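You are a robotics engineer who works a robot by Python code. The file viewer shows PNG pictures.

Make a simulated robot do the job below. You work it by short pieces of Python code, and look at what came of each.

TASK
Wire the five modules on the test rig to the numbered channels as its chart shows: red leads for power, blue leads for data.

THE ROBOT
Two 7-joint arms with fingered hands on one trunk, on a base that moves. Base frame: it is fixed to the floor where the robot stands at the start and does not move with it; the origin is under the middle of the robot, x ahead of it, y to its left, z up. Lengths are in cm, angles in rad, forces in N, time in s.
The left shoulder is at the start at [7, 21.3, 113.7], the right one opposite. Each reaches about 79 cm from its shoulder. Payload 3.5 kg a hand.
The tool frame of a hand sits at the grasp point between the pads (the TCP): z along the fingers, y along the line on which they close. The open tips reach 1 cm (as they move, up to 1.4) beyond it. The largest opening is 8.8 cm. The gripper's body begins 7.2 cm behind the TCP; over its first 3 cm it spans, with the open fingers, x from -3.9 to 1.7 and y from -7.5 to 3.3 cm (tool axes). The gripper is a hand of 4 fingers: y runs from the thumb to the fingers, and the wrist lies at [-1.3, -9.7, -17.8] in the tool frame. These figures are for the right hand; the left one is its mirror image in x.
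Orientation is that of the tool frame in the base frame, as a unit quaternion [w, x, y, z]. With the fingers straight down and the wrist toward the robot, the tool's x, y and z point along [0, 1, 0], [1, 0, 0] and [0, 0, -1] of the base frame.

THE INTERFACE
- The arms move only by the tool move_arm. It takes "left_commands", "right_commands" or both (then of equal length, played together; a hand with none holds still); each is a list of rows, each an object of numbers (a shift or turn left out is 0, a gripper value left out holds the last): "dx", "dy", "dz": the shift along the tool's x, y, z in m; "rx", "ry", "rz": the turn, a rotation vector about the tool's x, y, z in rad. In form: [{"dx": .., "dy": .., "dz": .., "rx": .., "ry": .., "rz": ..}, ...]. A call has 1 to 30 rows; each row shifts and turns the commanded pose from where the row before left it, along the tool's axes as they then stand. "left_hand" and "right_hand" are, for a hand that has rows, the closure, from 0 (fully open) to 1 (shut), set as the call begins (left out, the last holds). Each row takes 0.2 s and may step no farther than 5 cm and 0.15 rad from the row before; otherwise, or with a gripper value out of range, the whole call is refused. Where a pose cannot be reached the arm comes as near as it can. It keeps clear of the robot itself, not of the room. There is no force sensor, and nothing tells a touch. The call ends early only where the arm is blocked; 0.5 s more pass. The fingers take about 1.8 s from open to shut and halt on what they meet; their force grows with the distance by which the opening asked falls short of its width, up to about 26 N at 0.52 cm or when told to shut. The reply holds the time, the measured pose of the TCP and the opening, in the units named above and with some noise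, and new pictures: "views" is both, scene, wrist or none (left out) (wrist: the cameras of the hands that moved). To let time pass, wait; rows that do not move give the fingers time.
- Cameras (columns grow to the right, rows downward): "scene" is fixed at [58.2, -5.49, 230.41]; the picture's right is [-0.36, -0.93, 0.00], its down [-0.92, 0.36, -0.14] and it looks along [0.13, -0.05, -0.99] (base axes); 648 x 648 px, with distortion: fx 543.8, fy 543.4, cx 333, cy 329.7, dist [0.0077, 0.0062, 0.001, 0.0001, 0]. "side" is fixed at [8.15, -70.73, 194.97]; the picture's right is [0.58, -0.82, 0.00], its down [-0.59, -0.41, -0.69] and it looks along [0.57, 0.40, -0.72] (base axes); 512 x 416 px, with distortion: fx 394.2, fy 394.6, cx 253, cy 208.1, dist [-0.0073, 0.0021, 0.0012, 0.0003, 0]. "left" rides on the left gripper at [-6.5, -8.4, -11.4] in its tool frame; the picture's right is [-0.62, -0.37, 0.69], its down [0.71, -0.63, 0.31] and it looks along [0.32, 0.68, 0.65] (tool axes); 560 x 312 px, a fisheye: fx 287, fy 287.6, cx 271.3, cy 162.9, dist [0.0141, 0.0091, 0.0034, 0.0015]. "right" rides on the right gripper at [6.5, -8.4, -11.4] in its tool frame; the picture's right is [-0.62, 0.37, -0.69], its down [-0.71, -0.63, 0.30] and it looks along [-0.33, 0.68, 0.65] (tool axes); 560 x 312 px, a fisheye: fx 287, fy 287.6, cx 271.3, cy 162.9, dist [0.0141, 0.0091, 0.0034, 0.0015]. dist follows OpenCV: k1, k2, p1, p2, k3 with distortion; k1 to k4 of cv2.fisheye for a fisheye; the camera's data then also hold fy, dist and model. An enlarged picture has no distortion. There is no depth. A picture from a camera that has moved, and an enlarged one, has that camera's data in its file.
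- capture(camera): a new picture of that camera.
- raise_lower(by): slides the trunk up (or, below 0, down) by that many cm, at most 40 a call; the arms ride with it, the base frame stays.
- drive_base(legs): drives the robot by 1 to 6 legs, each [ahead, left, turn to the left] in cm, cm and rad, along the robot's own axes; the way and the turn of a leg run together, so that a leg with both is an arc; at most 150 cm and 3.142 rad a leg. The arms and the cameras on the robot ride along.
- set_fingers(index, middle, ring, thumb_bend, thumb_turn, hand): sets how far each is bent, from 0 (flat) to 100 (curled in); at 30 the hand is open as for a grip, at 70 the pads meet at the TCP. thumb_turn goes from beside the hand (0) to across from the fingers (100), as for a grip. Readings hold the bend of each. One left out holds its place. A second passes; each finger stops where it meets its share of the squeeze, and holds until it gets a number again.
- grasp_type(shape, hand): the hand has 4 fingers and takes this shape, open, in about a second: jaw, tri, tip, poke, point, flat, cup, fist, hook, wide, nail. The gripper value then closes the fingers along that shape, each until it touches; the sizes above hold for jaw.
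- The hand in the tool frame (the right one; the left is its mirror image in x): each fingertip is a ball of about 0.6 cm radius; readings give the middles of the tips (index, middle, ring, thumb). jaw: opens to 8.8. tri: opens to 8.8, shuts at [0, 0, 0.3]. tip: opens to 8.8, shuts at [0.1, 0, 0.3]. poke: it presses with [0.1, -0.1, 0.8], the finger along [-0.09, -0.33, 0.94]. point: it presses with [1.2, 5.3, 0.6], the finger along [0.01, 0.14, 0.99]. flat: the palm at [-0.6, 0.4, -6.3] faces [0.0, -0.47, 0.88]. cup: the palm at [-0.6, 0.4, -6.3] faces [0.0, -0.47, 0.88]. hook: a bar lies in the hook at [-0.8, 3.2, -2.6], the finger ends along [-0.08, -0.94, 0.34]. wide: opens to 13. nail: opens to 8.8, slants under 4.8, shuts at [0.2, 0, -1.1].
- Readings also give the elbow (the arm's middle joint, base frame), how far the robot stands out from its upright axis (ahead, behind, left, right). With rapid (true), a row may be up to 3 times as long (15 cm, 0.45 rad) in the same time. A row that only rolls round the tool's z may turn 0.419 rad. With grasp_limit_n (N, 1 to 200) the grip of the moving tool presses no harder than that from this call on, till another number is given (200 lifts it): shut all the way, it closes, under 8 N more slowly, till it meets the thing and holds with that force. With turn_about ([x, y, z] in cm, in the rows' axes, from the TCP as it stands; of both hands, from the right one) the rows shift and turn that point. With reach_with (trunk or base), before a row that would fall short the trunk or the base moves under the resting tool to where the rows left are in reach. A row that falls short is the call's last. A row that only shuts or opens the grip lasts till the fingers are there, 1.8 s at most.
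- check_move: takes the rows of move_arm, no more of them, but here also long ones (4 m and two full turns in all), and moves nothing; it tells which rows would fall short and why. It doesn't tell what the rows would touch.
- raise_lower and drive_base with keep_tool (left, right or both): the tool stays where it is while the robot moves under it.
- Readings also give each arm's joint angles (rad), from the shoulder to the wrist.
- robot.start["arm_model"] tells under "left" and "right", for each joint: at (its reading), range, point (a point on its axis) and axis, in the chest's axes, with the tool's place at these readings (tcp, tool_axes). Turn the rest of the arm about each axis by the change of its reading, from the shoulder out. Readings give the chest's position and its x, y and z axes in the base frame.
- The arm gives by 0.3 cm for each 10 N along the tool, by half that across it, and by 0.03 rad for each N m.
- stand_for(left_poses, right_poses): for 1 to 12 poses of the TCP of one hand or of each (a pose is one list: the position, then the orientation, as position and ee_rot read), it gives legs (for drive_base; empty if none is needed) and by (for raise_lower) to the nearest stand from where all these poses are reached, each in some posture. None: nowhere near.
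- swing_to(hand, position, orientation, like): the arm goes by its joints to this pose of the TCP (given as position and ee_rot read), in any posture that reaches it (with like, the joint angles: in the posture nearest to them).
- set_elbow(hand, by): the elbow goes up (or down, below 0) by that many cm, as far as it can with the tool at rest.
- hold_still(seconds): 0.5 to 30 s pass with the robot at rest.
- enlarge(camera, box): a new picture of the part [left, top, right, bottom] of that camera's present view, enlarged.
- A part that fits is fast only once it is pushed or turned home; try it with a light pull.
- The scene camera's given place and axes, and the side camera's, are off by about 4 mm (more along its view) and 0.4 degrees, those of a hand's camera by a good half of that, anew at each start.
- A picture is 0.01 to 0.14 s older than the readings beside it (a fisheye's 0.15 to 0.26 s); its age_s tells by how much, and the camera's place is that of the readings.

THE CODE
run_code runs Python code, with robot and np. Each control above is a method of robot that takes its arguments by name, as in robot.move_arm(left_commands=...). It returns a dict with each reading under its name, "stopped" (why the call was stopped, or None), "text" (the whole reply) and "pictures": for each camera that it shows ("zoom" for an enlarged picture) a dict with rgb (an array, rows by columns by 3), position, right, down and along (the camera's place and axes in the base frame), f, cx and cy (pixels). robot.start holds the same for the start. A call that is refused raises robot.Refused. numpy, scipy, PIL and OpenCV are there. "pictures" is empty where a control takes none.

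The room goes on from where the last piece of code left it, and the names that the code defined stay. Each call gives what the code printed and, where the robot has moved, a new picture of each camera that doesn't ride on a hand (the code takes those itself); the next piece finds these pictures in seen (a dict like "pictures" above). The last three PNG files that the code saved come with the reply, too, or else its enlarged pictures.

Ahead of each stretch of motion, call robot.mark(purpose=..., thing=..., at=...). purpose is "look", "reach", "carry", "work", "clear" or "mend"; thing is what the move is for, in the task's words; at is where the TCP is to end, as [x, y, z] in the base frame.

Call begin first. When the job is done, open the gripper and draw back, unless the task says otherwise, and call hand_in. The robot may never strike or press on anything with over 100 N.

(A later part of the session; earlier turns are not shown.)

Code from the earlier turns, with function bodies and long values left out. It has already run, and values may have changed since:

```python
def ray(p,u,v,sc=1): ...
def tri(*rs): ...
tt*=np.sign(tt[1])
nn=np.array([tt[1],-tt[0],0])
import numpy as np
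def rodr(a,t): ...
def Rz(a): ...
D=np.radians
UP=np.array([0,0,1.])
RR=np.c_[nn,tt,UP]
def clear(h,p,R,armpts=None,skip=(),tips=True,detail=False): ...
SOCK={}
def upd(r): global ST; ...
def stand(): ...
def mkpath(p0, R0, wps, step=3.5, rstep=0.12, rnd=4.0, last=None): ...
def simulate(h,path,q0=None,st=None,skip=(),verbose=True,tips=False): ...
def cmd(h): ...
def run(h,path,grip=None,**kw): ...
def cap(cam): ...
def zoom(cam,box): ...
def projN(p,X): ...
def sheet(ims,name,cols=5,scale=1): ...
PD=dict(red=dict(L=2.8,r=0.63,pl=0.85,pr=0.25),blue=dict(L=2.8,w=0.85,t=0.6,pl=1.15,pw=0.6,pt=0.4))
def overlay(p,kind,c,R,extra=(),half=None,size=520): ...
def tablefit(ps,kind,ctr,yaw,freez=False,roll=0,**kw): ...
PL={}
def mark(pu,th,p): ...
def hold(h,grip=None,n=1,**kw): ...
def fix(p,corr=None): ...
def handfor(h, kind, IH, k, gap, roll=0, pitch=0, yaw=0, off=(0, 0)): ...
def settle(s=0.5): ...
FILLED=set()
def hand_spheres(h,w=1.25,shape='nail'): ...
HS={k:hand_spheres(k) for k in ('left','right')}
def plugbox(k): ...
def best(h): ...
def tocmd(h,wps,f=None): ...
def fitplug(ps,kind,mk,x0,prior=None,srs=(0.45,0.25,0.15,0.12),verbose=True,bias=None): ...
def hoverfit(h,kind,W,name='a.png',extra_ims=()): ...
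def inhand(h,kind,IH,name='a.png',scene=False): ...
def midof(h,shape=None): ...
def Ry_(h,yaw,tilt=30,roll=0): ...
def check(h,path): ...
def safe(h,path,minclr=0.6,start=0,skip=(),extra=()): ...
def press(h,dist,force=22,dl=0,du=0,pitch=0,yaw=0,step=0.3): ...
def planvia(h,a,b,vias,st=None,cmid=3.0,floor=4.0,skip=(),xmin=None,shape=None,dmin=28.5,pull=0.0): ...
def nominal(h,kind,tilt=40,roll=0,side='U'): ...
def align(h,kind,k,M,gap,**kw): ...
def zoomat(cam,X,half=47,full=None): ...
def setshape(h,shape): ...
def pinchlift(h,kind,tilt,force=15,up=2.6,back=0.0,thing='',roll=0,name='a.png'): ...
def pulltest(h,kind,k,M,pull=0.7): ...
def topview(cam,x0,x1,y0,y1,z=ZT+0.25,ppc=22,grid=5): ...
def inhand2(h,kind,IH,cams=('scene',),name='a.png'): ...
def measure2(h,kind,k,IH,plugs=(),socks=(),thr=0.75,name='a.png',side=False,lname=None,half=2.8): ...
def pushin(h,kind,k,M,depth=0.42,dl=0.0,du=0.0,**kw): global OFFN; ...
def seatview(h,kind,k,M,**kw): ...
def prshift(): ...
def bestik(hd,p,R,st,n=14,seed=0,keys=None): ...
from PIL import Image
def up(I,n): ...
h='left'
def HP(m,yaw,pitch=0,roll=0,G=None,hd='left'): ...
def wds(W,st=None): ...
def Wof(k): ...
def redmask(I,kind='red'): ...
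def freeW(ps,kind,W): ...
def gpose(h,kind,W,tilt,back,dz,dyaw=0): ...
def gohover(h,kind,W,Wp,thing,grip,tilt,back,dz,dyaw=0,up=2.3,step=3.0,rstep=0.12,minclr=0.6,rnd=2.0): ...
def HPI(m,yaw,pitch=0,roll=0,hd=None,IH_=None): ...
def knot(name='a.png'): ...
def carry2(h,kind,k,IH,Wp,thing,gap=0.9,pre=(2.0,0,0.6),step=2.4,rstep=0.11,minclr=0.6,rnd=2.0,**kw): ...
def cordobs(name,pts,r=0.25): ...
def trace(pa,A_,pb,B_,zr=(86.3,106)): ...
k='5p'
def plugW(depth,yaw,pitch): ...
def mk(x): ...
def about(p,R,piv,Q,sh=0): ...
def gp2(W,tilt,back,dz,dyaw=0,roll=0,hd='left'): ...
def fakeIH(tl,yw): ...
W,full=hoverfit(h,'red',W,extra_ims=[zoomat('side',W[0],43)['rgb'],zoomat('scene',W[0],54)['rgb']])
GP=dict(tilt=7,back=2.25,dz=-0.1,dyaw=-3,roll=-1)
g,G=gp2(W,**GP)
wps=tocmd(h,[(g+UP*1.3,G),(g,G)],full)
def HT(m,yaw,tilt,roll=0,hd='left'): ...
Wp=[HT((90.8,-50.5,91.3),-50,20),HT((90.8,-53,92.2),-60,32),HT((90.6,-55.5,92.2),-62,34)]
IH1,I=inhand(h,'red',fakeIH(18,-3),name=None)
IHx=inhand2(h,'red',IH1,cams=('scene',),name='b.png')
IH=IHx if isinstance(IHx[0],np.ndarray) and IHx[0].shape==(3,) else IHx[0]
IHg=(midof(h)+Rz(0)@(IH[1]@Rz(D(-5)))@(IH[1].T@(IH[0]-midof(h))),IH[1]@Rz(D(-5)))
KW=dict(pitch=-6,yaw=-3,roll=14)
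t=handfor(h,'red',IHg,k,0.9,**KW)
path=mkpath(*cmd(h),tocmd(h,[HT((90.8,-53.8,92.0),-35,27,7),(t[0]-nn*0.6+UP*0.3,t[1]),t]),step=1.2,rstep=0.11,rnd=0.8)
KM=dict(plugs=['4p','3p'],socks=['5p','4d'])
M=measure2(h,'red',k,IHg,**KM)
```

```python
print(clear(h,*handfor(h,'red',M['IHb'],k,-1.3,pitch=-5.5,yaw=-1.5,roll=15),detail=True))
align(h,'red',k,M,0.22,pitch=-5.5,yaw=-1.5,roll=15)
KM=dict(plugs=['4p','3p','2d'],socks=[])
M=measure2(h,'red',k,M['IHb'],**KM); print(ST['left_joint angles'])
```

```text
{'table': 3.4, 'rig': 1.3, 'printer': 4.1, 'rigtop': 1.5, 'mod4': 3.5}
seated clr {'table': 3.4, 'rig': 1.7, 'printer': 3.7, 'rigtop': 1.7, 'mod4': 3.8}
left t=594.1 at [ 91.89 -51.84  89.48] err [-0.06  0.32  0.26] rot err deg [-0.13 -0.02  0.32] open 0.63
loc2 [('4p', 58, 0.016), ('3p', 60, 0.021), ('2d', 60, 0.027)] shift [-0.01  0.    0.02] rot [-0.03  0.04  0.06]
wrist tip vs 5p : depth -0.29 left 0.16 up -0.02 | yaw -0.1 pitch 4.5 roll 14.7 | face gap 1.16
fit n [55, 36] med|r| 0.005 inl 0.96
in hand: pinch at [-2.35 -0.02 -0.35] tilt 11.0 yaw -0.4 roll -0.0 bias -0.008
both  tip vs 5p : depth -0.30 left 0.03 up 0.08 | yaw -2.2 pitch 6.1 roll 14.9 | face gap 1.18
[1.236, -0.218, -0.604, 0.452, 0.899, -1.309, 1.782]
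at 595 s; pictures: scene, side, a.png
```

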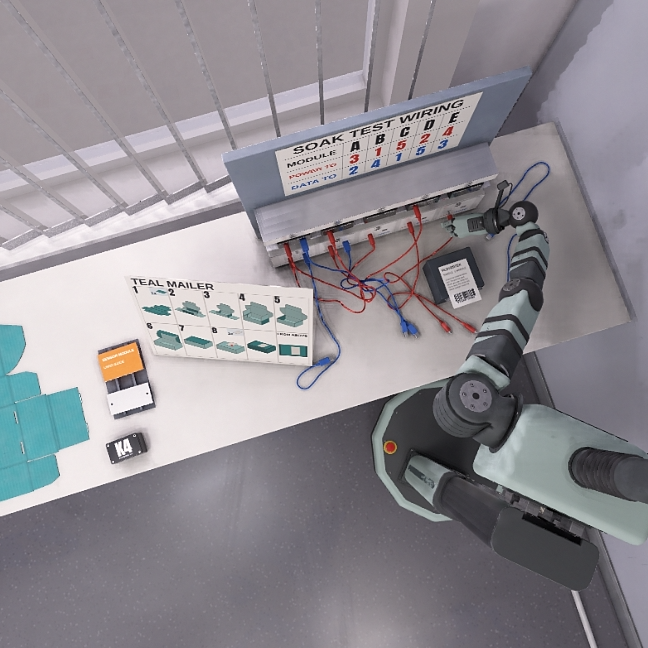

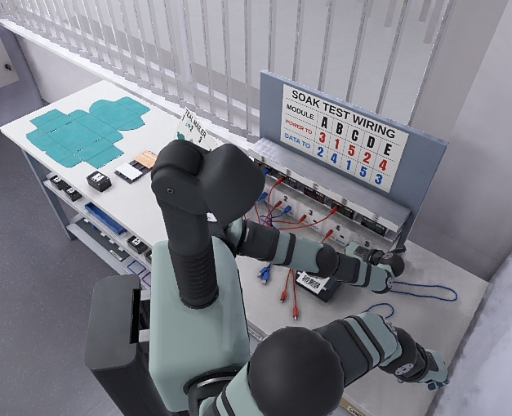

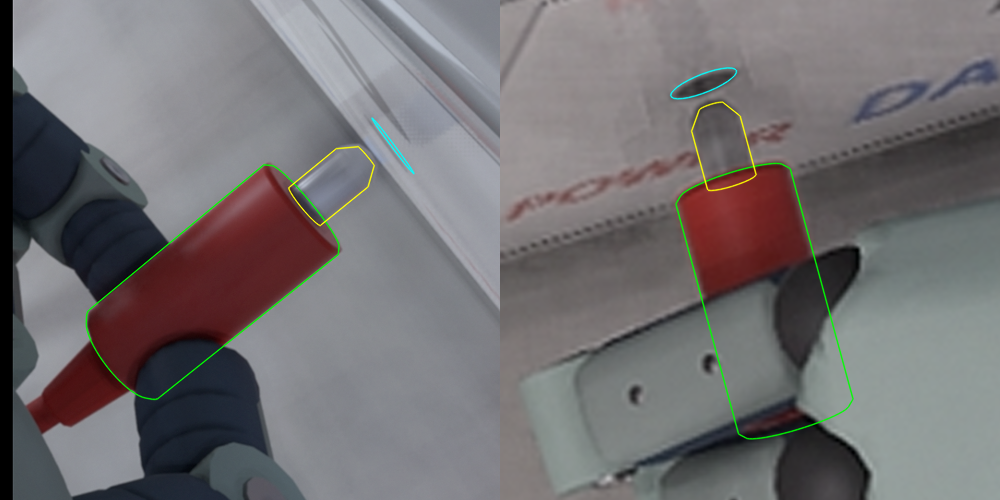

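```python
M=pushin(h,'red',k,M,0.5,0,0.03,**KM)
```

```text
left t=596.0 at [ 92.45 -52.18  89.21] err [-0.3   0.07  0.03] rot err deg [-0.01 -0.16  0.32] open 0.62
loc2 [('4p', 58, 0.016), ('3p', 60, 0.019), ('2d', 60, 0.032)] shift [-0.02 -0.01 -0.04] rot [-0.14  0.07  0.06]
wrist tip vs 5p : depth 0.21 left 0.17 up -0.05 | yaw 1.0 pitch 6.2 roll 14.6 | face gap 0.67
fit n [54, 34] med|r| 0.004 inl 1.00
in hand: pinch at [-2.29  0.02 -0.33] tilt 9.0 yaw 0.6 roll -0.1 bias -0.007
both  tip vs 5p : depth 0.19 left -0.00 up 0.08 | yaw -1.6 pitch 8.2 roll 14.9 | face gap 0.68
load [0.23 0.07 0.05]
at 596 s; pictures: scene, side, a.png
```

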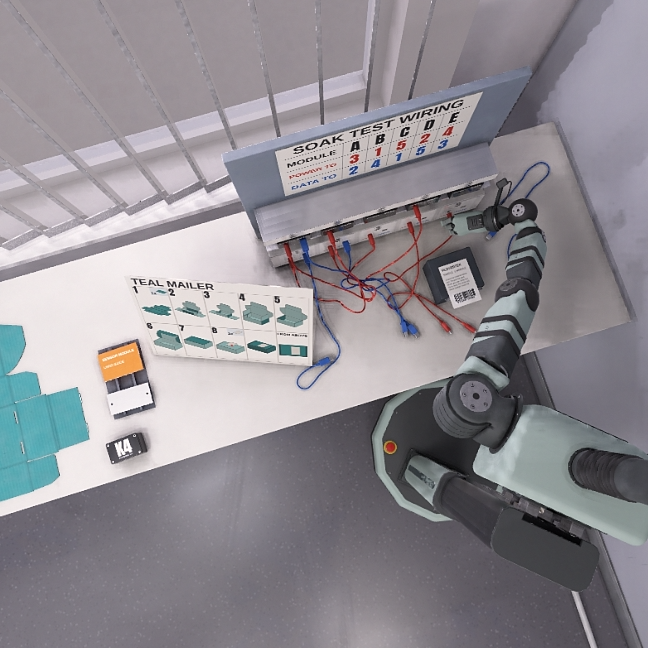

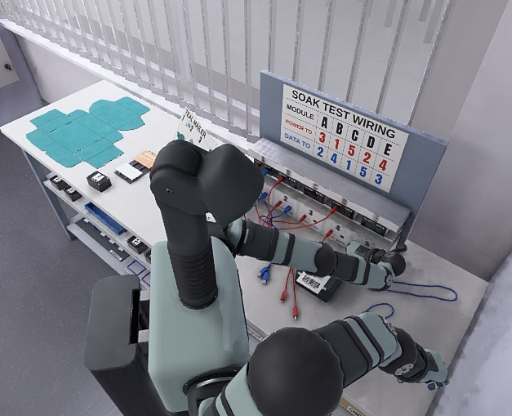

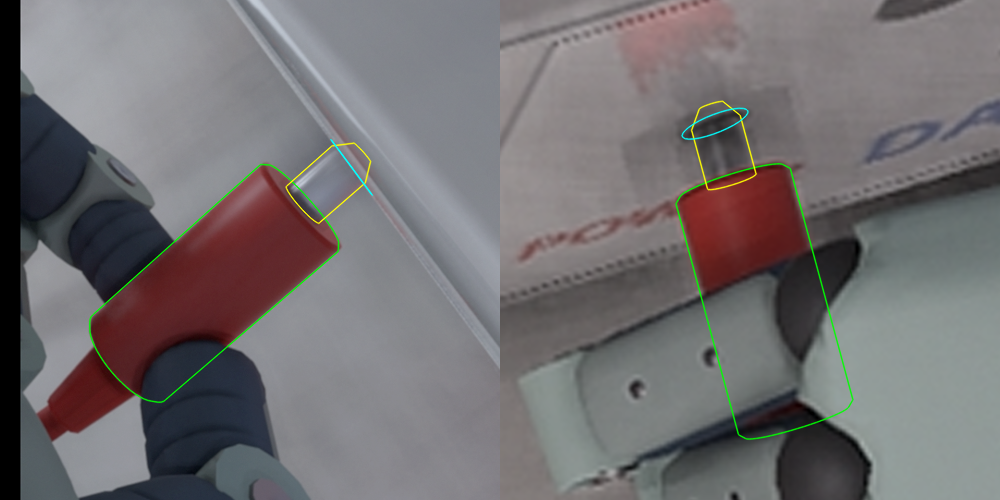

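```python
pc,Rc_=cmd(h); wp=[(0,0,0),(0,0,0),(0.03,-0.04,0.22),(0.1,-0.08,0.42),(0.35,-0.13,0.52),(0.65,-0.17,0.56),(0.92,-0.2,0.58),(1.15,-0.22,0.58)]
run(h,[(pc+RR@np.array(w),Rc_) for w in wp],grip=1.0,grasp_limit_n=23); settle()
M=seatview(h,'red',k,M,**KM)
sheet([overlay(M['pz'],'red',SOCK[k],RR,size=480,half=2.8),overlay(M['scene'],'red',SOCK[k],RR,size=480,half=2.8)],'b.png',2)
```

```text
left t=598.5 at [ 93.32 -52.09  89.79] err [-0.56  0.47  0.03] rot err deg [0.06 0.15 0.72] open 0.64
loc2 [('4p', 38, 0.011), ('3p', 40, 0.018), ('2d', 41, 0.035)] shift [0.02 0.05 0.09] rot [-0.01  0.06  0.06]
wrist tip vs 5p : depth 0.82 left 0.00 up 0.07 | yaw -0.1 pitch -1.1 roll 15.0 | face gap 0.06
fit n [28, 28] med|r| 0.008 inl 0.98
in hand: pinch at [-2.03 -0.03 -0.35] tilt 19.2 yaw 0.3 roll -0.1 bias -0.006
both  tip vs 5p : depth 0.85 left 0.03 up 0.05 | yaw 0.9 pitch -1.8 roll 15.1 | face gap 0.03
load [ 0.55 -0.02  0.14]
{'table': 3.8, 'rig': 1.5, 'printer': 4.1, 'rigtop': 1.6, 'mod4': 3.4}
at 599 s; pictures: scene, side, a.png, b.png
```

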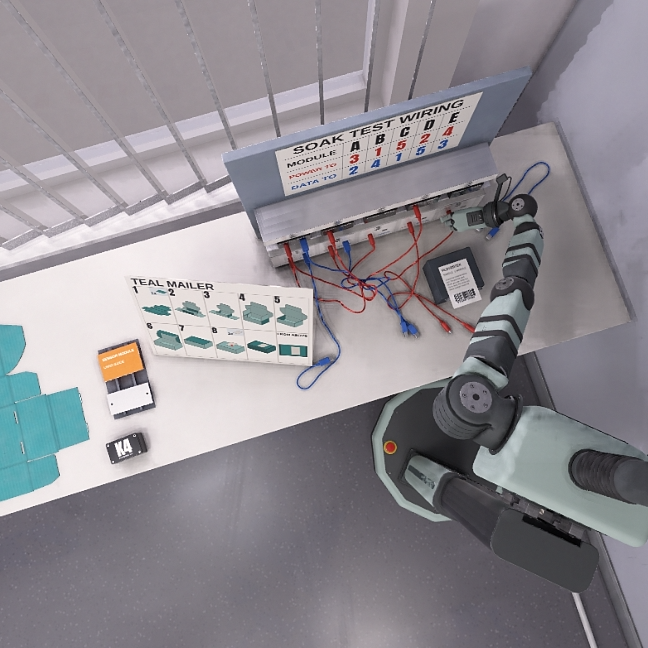

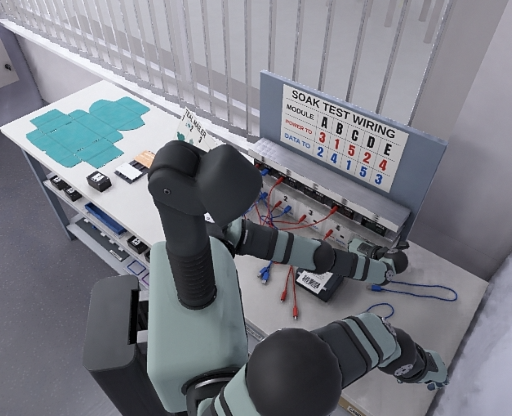

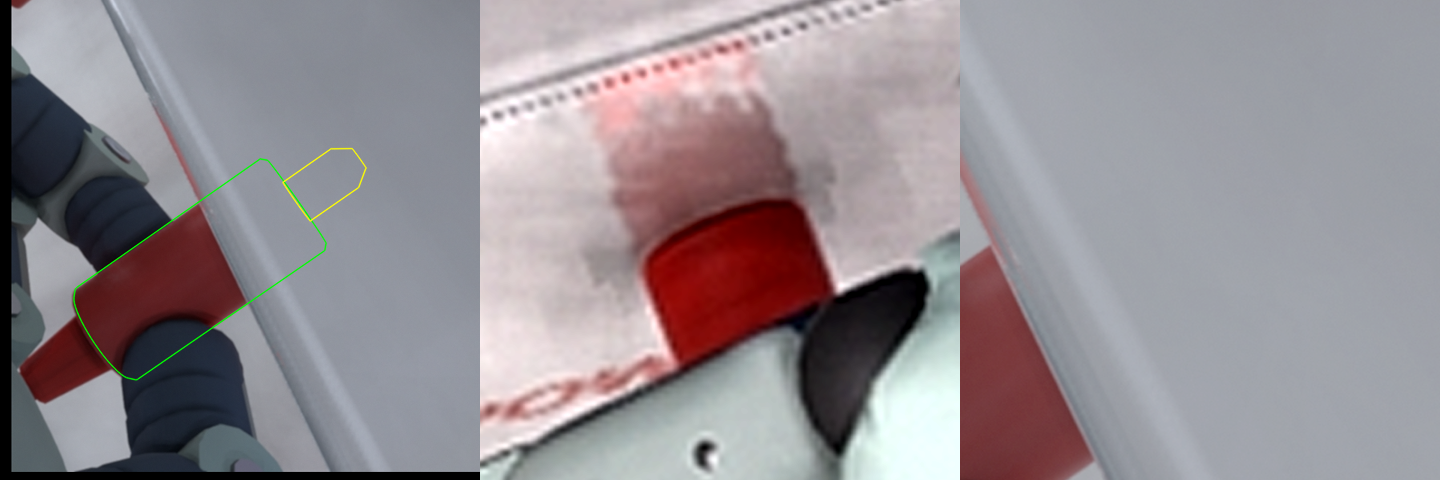

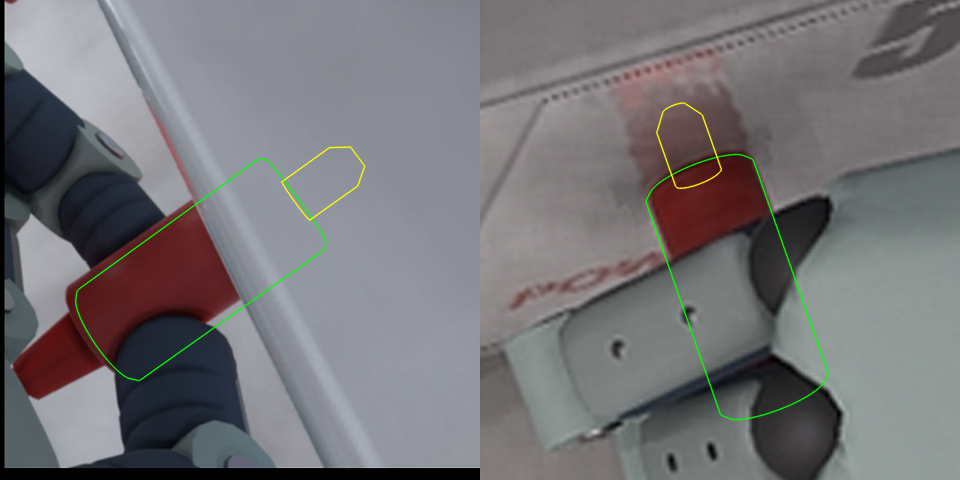

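```python
press(h,0.15,force=24,du=-0.08)
M=seatview(h,'red',k,M,**KM); Image.open('a.png').save('b.png')
pulltest(h,'red',k,M,pull=0.7)
```

```text
left t=599.8 at [ 93.39 -52.12  89.75] err [-0.64  0.45  0.07] rot err deg [0.06 0.15 0.72] open 0.64
loc2 [('4p', 37, 0.011), ('3p', 38, 0.018), ('2d', 39, 0.036)] shift [ 0.03 -0.02 -0.06] rot [-0.11  0.17  0.06]
wrist tip vs 5p : depth -2.12 left 0.10 up 0.09 | yaw -43.9 pitch 31.5 roll 26.0 | face gap 2.55
fit n [15] med|r| 0.018 inl 0.67
in hand: pinch at [ 1.5  -0.1  -0.56] tilt -46.6 yaw -29.7 roll 19.4 bias -0.016
both  tip vs 5p : depth -2.57 left 0.63 up -0.18 | yaw -42.8 pitch 38.8 roll 26.2 | face gap 2.91
load [ 0.6  -0.02  0.05]
{'table': 3.8, 'rig': 1.4, 'printer': 4.2, 'rigtop': 1.5, 'mod3': 6.0, 'mod4': 3.3}
left t=602.0 at [ 92.89 -52.08  89.81] err [0.15 0.38 0.16] rot err deg [ 0.03 -0.02  0.11] open 0.68
hand moved [-0.49  0.   -0.13]
at 602 s; pictures: scene, side, b.png, a.png
```

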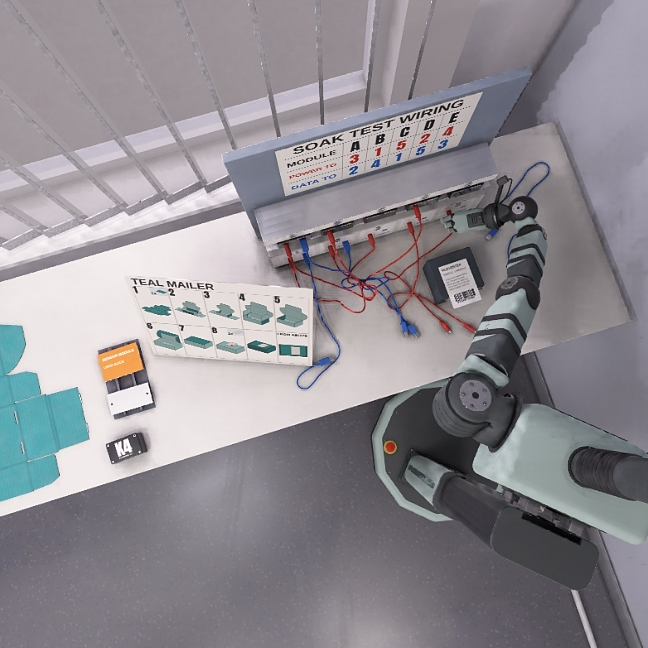

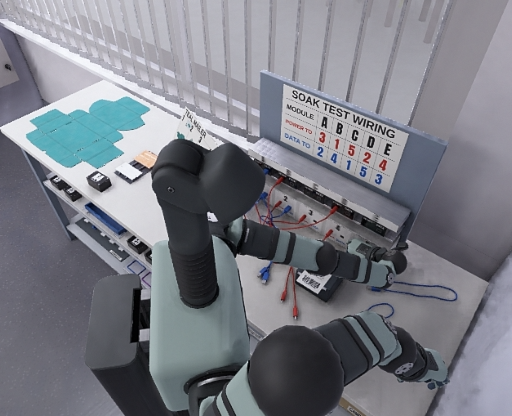

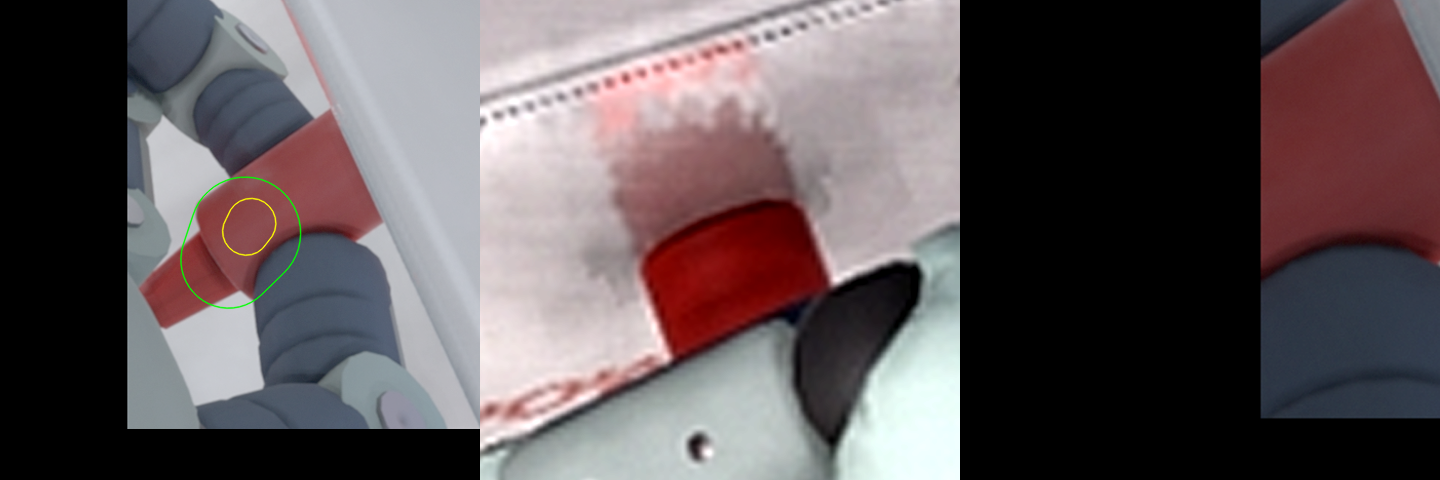

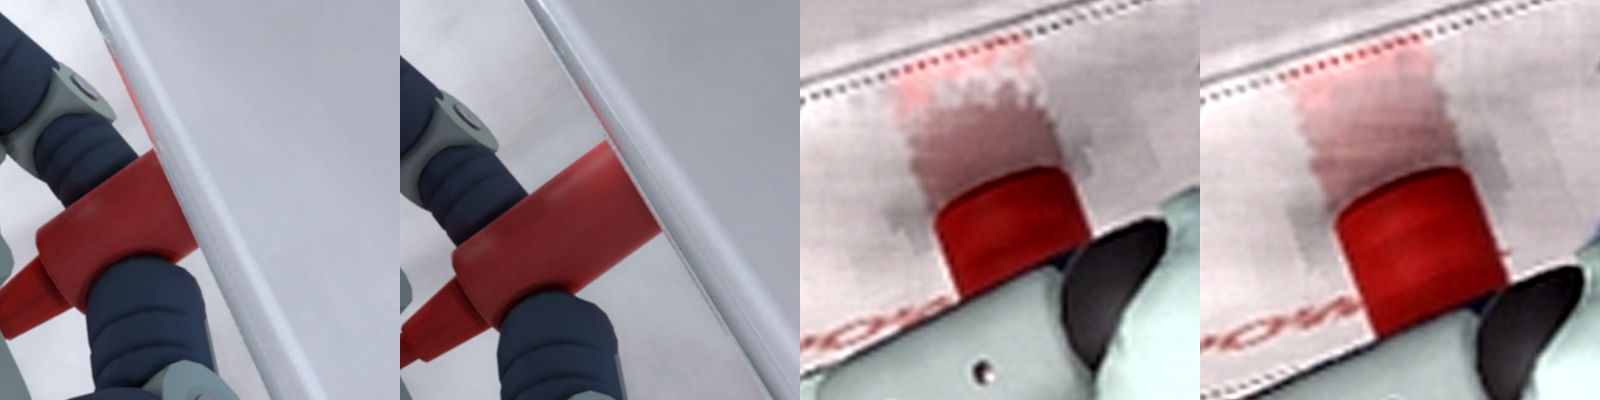

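```python
FILLED.add(k); plugbox(k); p0,R0=cmd(h); u=UP*0.96-tt*0.26; mark('clear','red lead in channel 5',p0+u*2.8-nn*1.6)
hold(h,0.785,grasp_limit_n=5); run(h,[(p0+u*1.2-nn*0.6,R0),(p0+u*2.8-nn*1.6,R0)]); settle()
Image.fromarray(topview('scene',55,103,-66,2,ppc=20)).save('b.png'); 
z1=zoom('scene',[365,265,485,355]); z2=zoom('side',[230,230,330,330]); sheet([up(z1['rgb'],1000),up(z2['rgb'],800)],'a.png',2)
```

```text
open 1.92 tips [-0.26, 1.58, -0.95] [-0.19, -1.57, -1.15] None
left t=605.0 at [ 91.06 -52.8   92.46] err [-0.02  0.25  0.12] rot err deg [ 0.05 -0.01 -0.  ] open 1.93
at 605 s; pictures: scene, side, b.png, a.png
```

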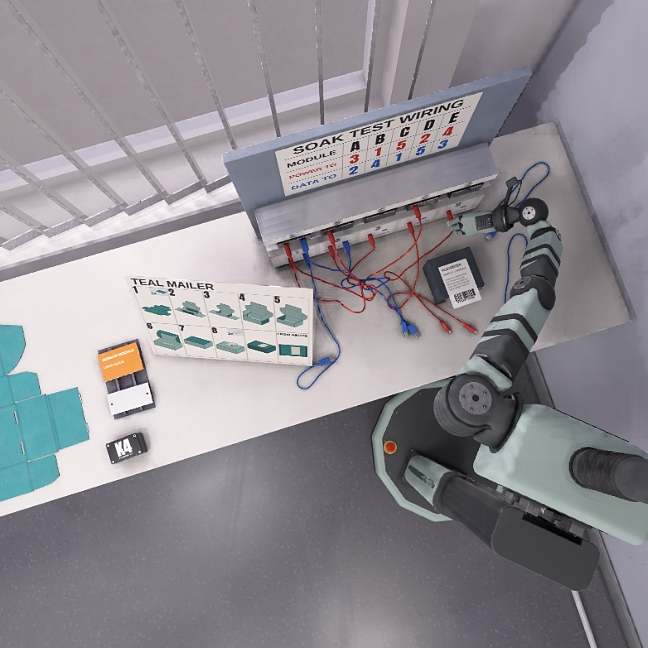

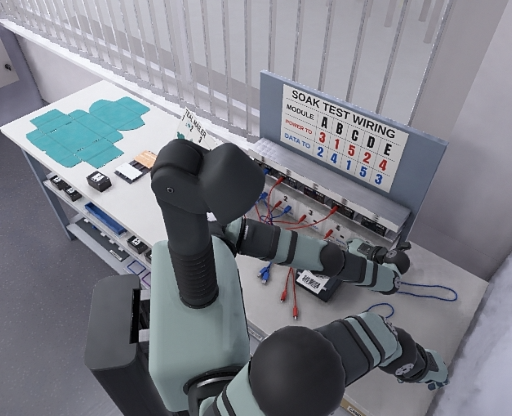

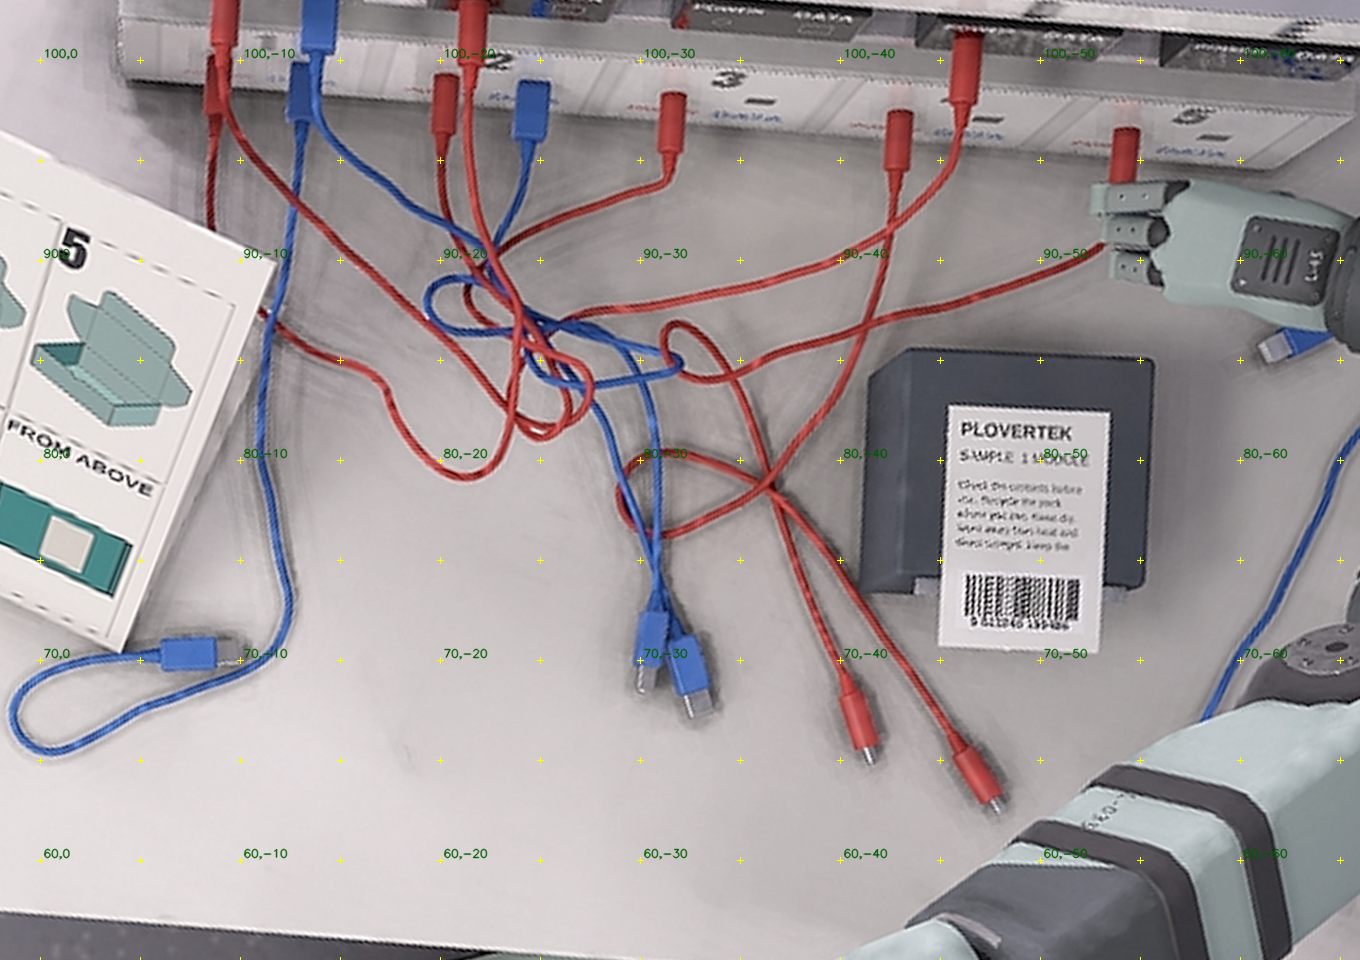

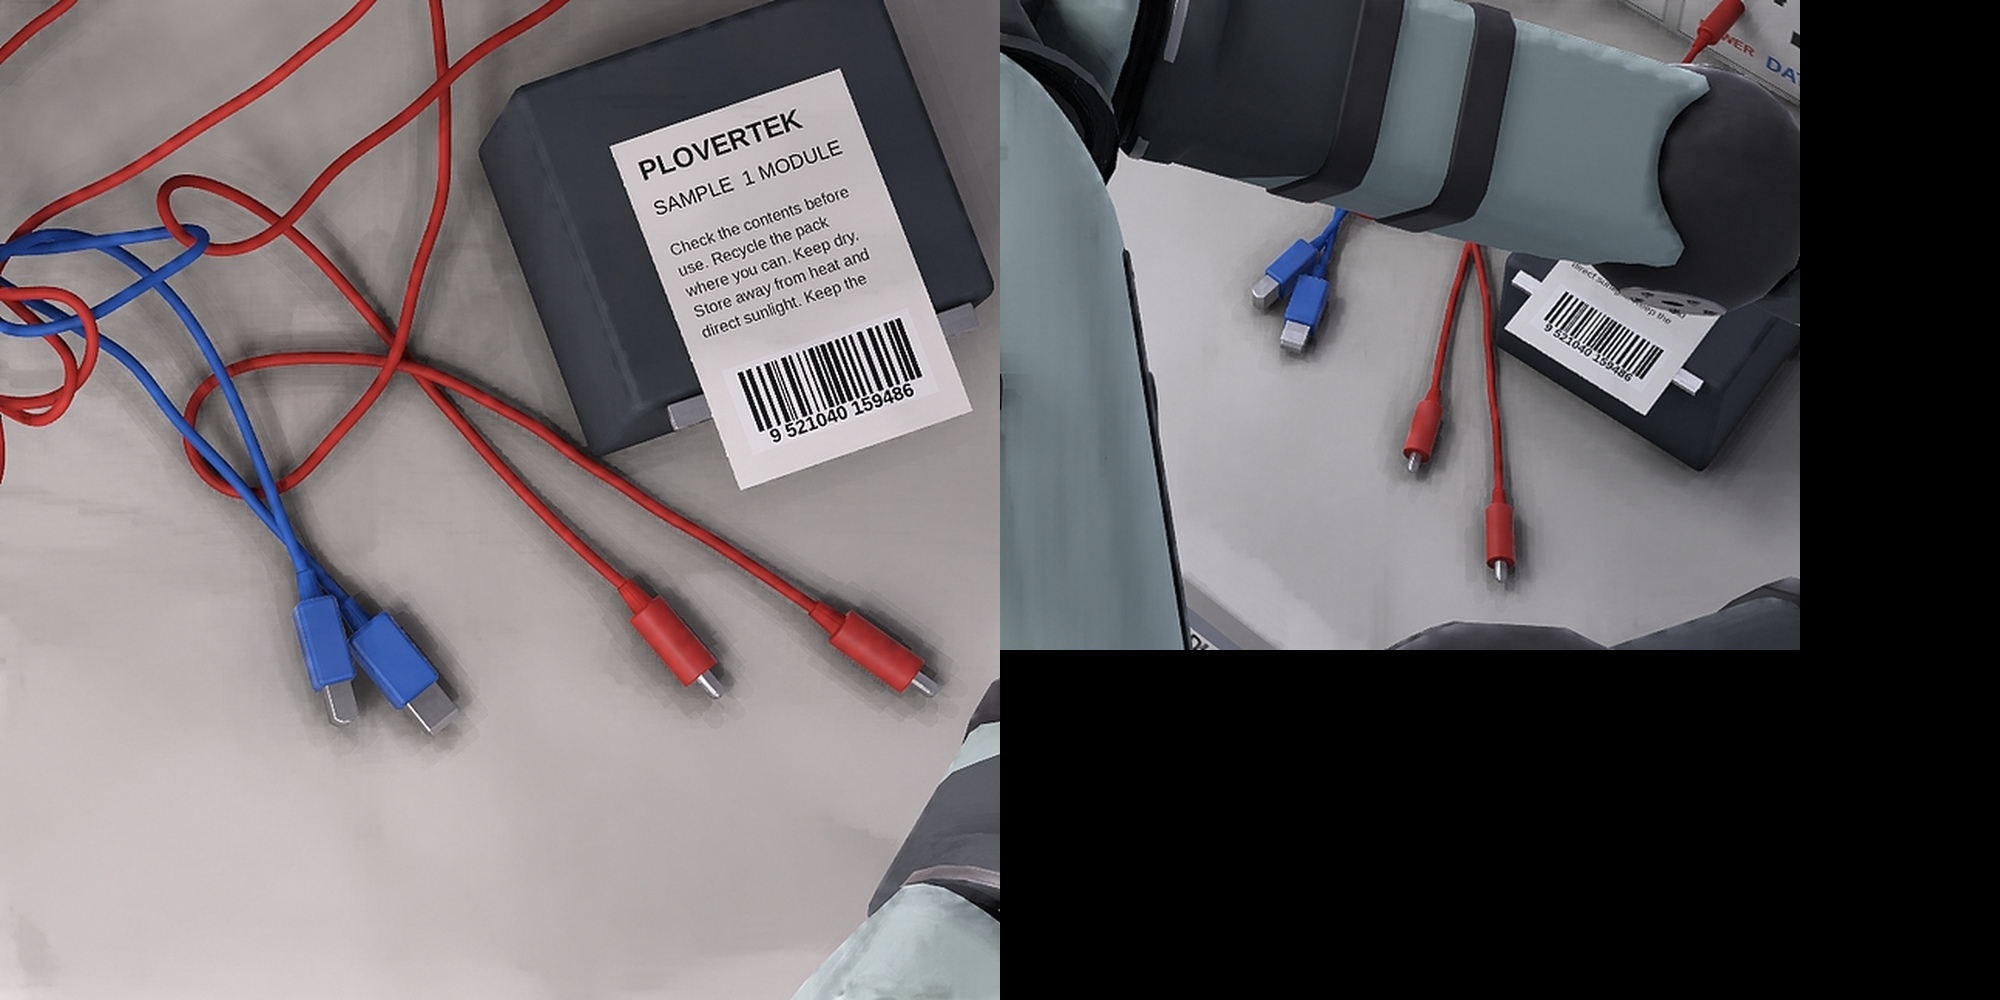

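```python
ps=cap('scene'); c=np.array([69.6,-32.3,86.72]); sc=zoomat('scene',c,54); sd_=zoomat('side',c,43)
W=tablefit([sc,sd_],'blue',c,D(-163)); PL['b2a']=W
def fit6(ps,kind,c,yaw,pitch,roll):
    def mk(x):
        R=Rz(x[3])@rodr(np.array([0,1.,0]),-x[4])@rodr(np.array([1.,0,0]),x[5]); return x[:3]+R[:,0]*PD[kind]['L']/2,R
    x0=np.r_[c,D(yaw),D(pitch),D(roll),0]; x=fitplug(ps,kind,mk,x0,lambda x:np.r_[(x[:3]-x0[:3])/1.0,(x[3:6]-x0[3:6])/0.6,x[6]/0.015],bias=6); print(np.round(x[:3],2),np.round(np.degrees(x[3:6]),1)); return mk(x)
c2,_=tri(ray(fix(sc),*projN(fix(sc),np.array([71.0,-30.6,86.4]))),ray(fix(sd_),*projN(fix(sd_),np.array([70.7,-30.3,87.3]))))
Wo=[fit6([sc,sd_],'blue',np.array([70.8,-30.4,87.3]),176,-10,ro) for ro in(60,-60)]
sheet([overlay(sc,'blue',*W,size=400,half=4),overlay(sd_,'blue',*W,size=400,half=4)]+[overlay(p,'blue',*w,size=400,half=4) for w in Wo for p in(sc,sd_)],'a.png',3)
sv=ST['left_shape']; ST['left_shape']='tip'; HS['left']=hand_spheres('left',1.55,'tip')
for tl in (32,40):
    gq=gp2(W,tl,2.0,0.08); print(tl,clear(h,*gq,detail=True,tips=False),wds([gq]),bestik(h,*gq,stand(),n=12)[:2])
    s_=handfor(h,'blue',nominal(h,'blue',tl-5),'4d',-1.3); print(clear(h,*s_,detail=True),bestik(h,*s_,stand(),n=8)[:1])
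ST['left_shape']=sv; HS['left']=hand_spheres('left',1.4,sv)
```

```text
fit n [71, 39] med|r| 0.011 inl 0.95
blue centre [ 69.68 -32.24  86.72] yaw -162.9 pitch -0.0
fit n [60, 8] med|r| 0.005 inl 0.99
[ 70.87 -30.14  88.46] [172.9  -3.4  88.7]
fit n [58, 34] med|r| 0.006 inl 0.95
[ 71.09 -30.46  86.77] [172.4  -0.3 -69.4]
32 {'table': 1.6, 'printer': 5.3} [40.0] [(0.66, array([ 2.26,  1.35, -0.47,  1.85, -0.36, -0.48, -1.52]), array([ 74., -12., 129.]), (5.5, 'card')), (0.65, array([ 1.48,  1.7 ,  0.7 ,  1.86,  0.2 , -0.49, -1.75]), array([ 69.,  -6., 126.]), (5.0, 'card'))]
{'table': 4.4, 'rig': 1.4, 'printer': 3.4, 'label': 5.5, 'rigtop': 1.0, 'mod3': 4.4, 'mod4': 0.5, 'plug4p': 0.5, 'plugDp': 4.1, 'cordR2_0': 4.2, 'cordR2_1': 4.5, 'cordR2_2': 5.2, 'plug5p': 3.0} [(0.46, array([ 1.73,  0.06,  0.07,  1.3 ,  0.93, -0.36,  2.02]), array([ 71., -48., 130.]), (5.7, 'mod4'))]
40 {'table': 1.0, 'printer': 5.4} [42.0] [(0.77, array([ 1.39,  1.6 ,  0.69,  1.74,  0.08, -0.67, -1.62]), array([ 71.,  -8., 126.]), (3.8, 'card')), (0.77, array([ 2.19,  1.47, -0.27,  1.74, -0.18, -0.66, -1.5 ]), array([ 73., -10., 127.]), (4.0, 'card'))]
{'table': 4.4, 'rig': 1.4, 'printer': 2.4, 'label': 4.1, 'rigtop': 2.9, 'mod3': 5.3, 'mod4': 2.5, 'plug4p': 0.5, 'plugDp': 4.7, 'cordR2_0': 4.5, 'cordR2_1': 4.6, 'cordR2_2': 5.3, 'plug5p': 2.9} [(0.44, array([ 1.7 ,  0.04,  0.1 ,  1.34,  1.  , -0.24,  2.16]), array([ 71., -49., 129.]), (4.5, 'printer'))]
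at 605 s; pictures: a.png
```

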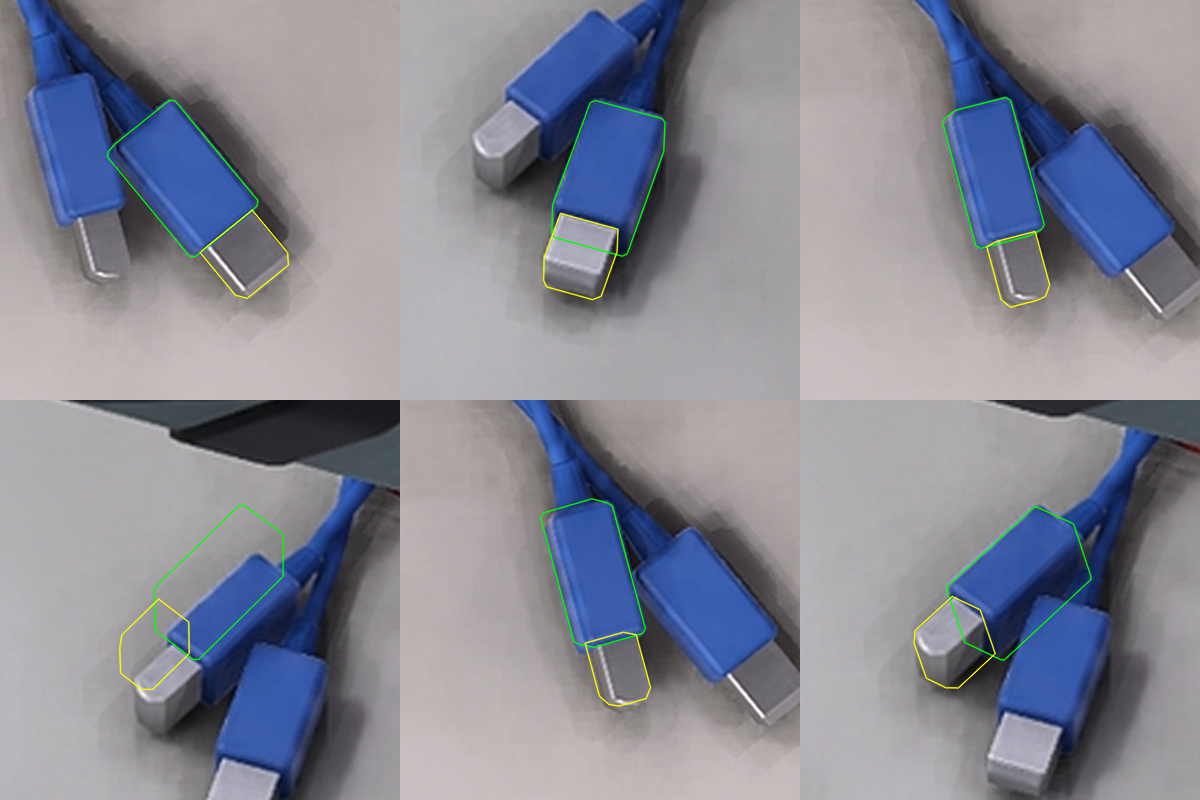

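```python
cordobs('R4',[SOCK['Bp']-nn*3.9,(89,-20.5,100),(85,-22.5,96.5),(80,-22,94),(77.8,-20,93),(80,-17,92)])
cordobs('R3',[SOCK['5p']-nn*4.2,(88.8,-49,91),(86,-41,90.5),(83.2,-32,90),(85,-30.5,91.5)])
cordobs('R5',[SOCK['4p']-nn*3.9,(86,-40.3,90),(80,-37,89),(76,-31,88)])
BG=dict(tilt=40,back=2.05,dz=0.08); a=best(h)
w1=HT((88,-52,99.5),-25,28)
path1=mkpath(*cmd(h),tocmd(h,[(a[0]+UP*3-nn*1.0,a[1]),w1]),step=2.5,rstep=0.12,rnd=2); safe(h,path1,minclr=1.5)
HS['left']=hand_spheres('left',5.0,'tip'); print(clear(h,*w1,detail=True)); HS['left']=hand_spheres('left',1.4,'nail')
mark('reach','blue lead for channel 4 and module B',np.array([70.2,-32.1,86.7])); run(h,path1); setshape(h,'tip')
gq=gp2(W,**BG); hov=(gq[0]+UP*2.6,gq[1]); HS['left']=hand_spheres('left',2.5,'tip')
V=planvia(h,best(h),hov,[HT((84,-44,100),-80,30),HT((77,-37,97),-130,35),HT((71.5,-33,92),-158,40)],cmid=2.5,floor=4.5,dmin=28,pull=0.1)
path=mkpath(*cmd(h),tocmd(h,V+[hov]),step=2.6,rstep=0.13,rnd=3); print(wds(path)); simulate(h,path); print(check(h,path+tocmd(h,[gq])))
```

```text
left 7 rows; worst clr (3.42, 'plug5p', 0) min margin 0.12 max err 0.00 q [ 1.99  0.    0.26  1.67  1.03 -0.11  1.94] elbow [ 68.41 -48.64 137.66]
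every row is in reach
{'rig': 4.8, 'printer': 5.6, 'rigtop': 4.9, 'mod3': 4.6, 'mod4': 5.7, 'plugDp': 4.9, 'cordR2_0': 5.3}
left t=607.3 at [ 88.38 -52.14  98.41] err [-0.03  0.29  0.17] rot err deg [-0.05 -0.24  0.08] open 1.93
plan: len 65 min clr-need -0.0 wrist dist 28.8..40.7
[array([ 84.13, -44.46,  98.91]), array([ 77.26, -37.7 ,  95.98]), array([ 71.76, -33.3 ,  91.43])]
[41.0, 38.0, 36.0, 34.0, 32.0, 31.0, 30.0, 29.0, 29.0, 29.0, 30.0, 30.0, 31.0, 32.0, 34.0, 35.0, 37.0, 38.0, 39.0, 40.0, 41.0]
left 21 rows; worst clr (1.76, 'cordR5_2', 20) min margin 0.20 max err 0.00 q [ 1.99  1.17 -0.43  1.78 -0.74 -0.58 -1.23] elbow [ 76.47 -16.47 129.9 ]
every row is in reach
at 608 s; pictures: scene, side
```

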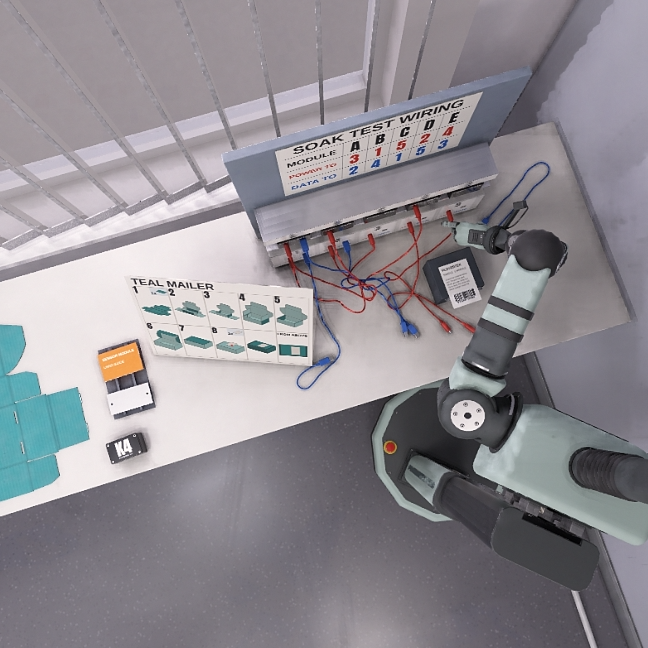

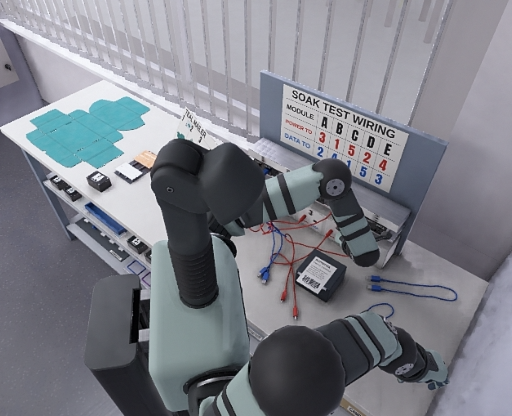

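```python
mark('reach','blue lead for channel 4 and module B',gq[0]); run(h,path,grip=0.9,grasp_limit_n=8); settle(); HS['left']=hand_spheres('left',1.4,'tip'); print(ST['left_joint angles'],ST['left_elbow'],ST['left_fingertips'])
W,full=hoverfit(h,'blue',W,extra_ims=[zoomat('side',W[0],43)['rgb'],zoomat('scene',W[0],54)['rgb']])
```

```text
left t=613.5 at [ 70.48 -32.17  89.29] err [-0.03  0.13 -0.06] rot err deg [-0.42  0.01  0.05] open 0.97
[2.021, 1.18, -0.443, 1.787, -0.723, -0.586, -1.248] [76.27, -16.02, 129.98] [[-0.06, 1.01, 0.38], [0.73, -0.25, -3.89], [2.13, -0.54, -4.6], [-0.01, -1.13, 0.21]]
fit n [46] med|r| 0.004 inl 0.96
camera shift [-0.07 -0.08 -0.03] prior [-0.04 -0.01 -0.07] dyaw -0.5 tips in plug frame [array([-1.88,  1.22,  2.44]), array([-2.01, -0.93,  2.53])]
at 614 s; pictures: scene, side, a.png
```

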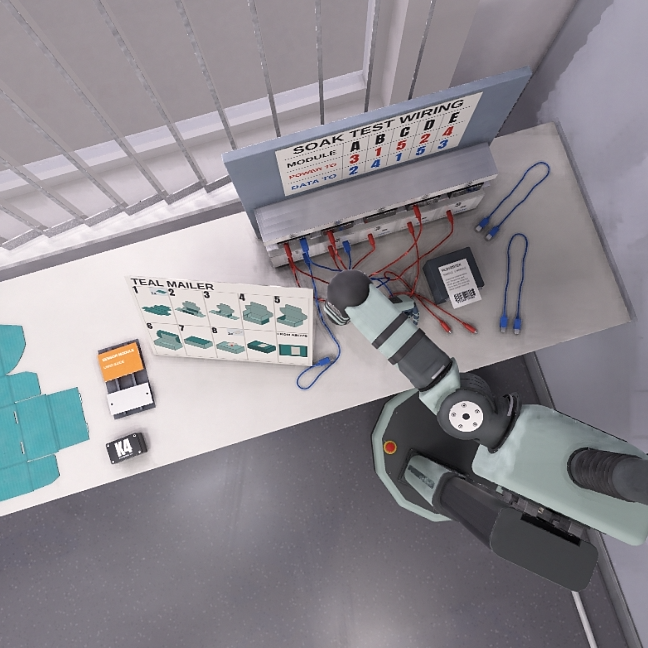

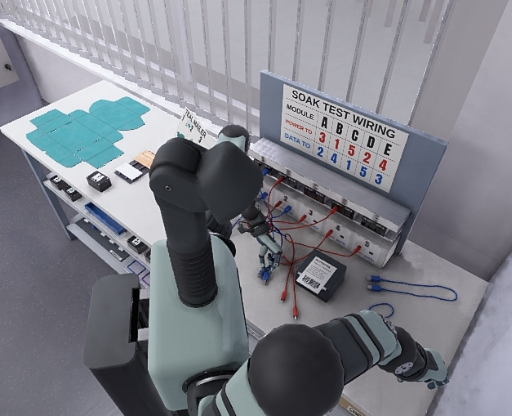

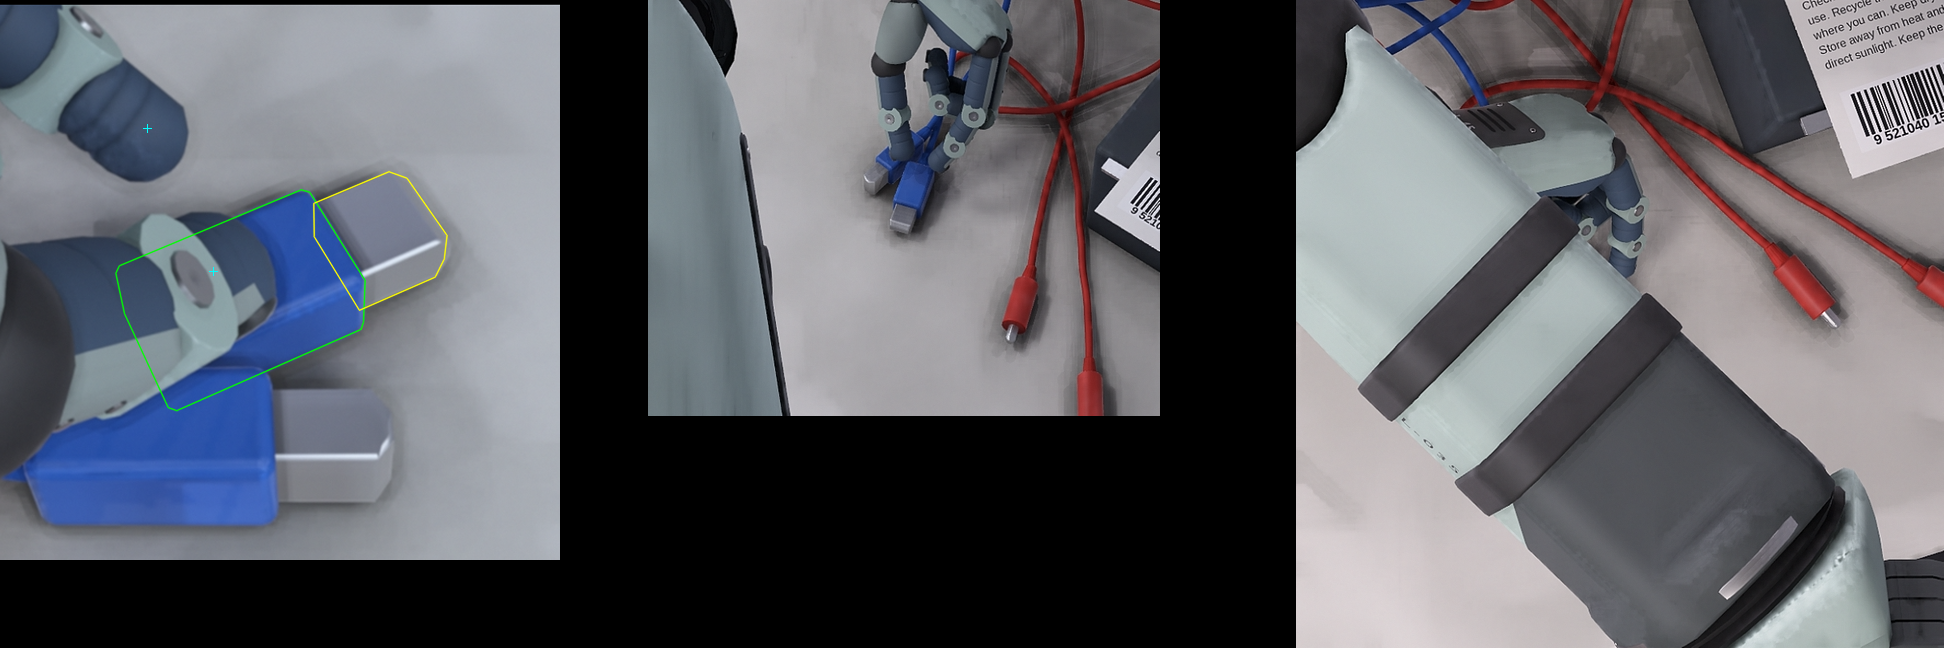

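```python
g,G=gp2(W,40,1.85,0.0); lat_=W[1][:,1]
w=tocmd(h,[(g+UP*1.3+lat_*0.55,G),(g+UP*0.45+lat_*0.2,G)],full)
run(h,mkpath(*cmd(h),w[:1],step=0.6))
p0,R0=cmd(h); run(h,[(p0,R0)]*3+mkpath(p0,R0,w[1:],step=0.25),grip=0.45,grasp_limit_n=8); settle(); print(ST['left_fingertips'])
W2,full=hoverfit(h,'blue',W,extra_ims=[zoomat('side',W[0],43)['rgb']])
```

```text
left t=615.0 at [ 70.57 -32.38  88.24] err [0.06 0.28 0.09] rot err deg [-0.05  0.08 -0.04] open 0.98
left t=618.1 at [ 70.58 -32.13  87.21] err [ 0.17  0.2  -0.09] rot err deg [0.15 0.   0.14] open 4.83
[[0.01, 3.0, 0.33], [0.73, -0.25, -3.89], [2.13, -0.54, -4.6], [-0.09, -3.06, 0.21]]
fit n [84] med|r| 0.003 inl 0.94
camera shift [-0.11  0.01 -0.  ] prior [ 0.02  0.08 -0.02] dyaw 2.4 tips in plug frame [array([-1.7 ,  3.31,  0.3 ]), array([-1.95, -2.75,  0.48])]
at 619 s; pictures: scene, side, a.png
```

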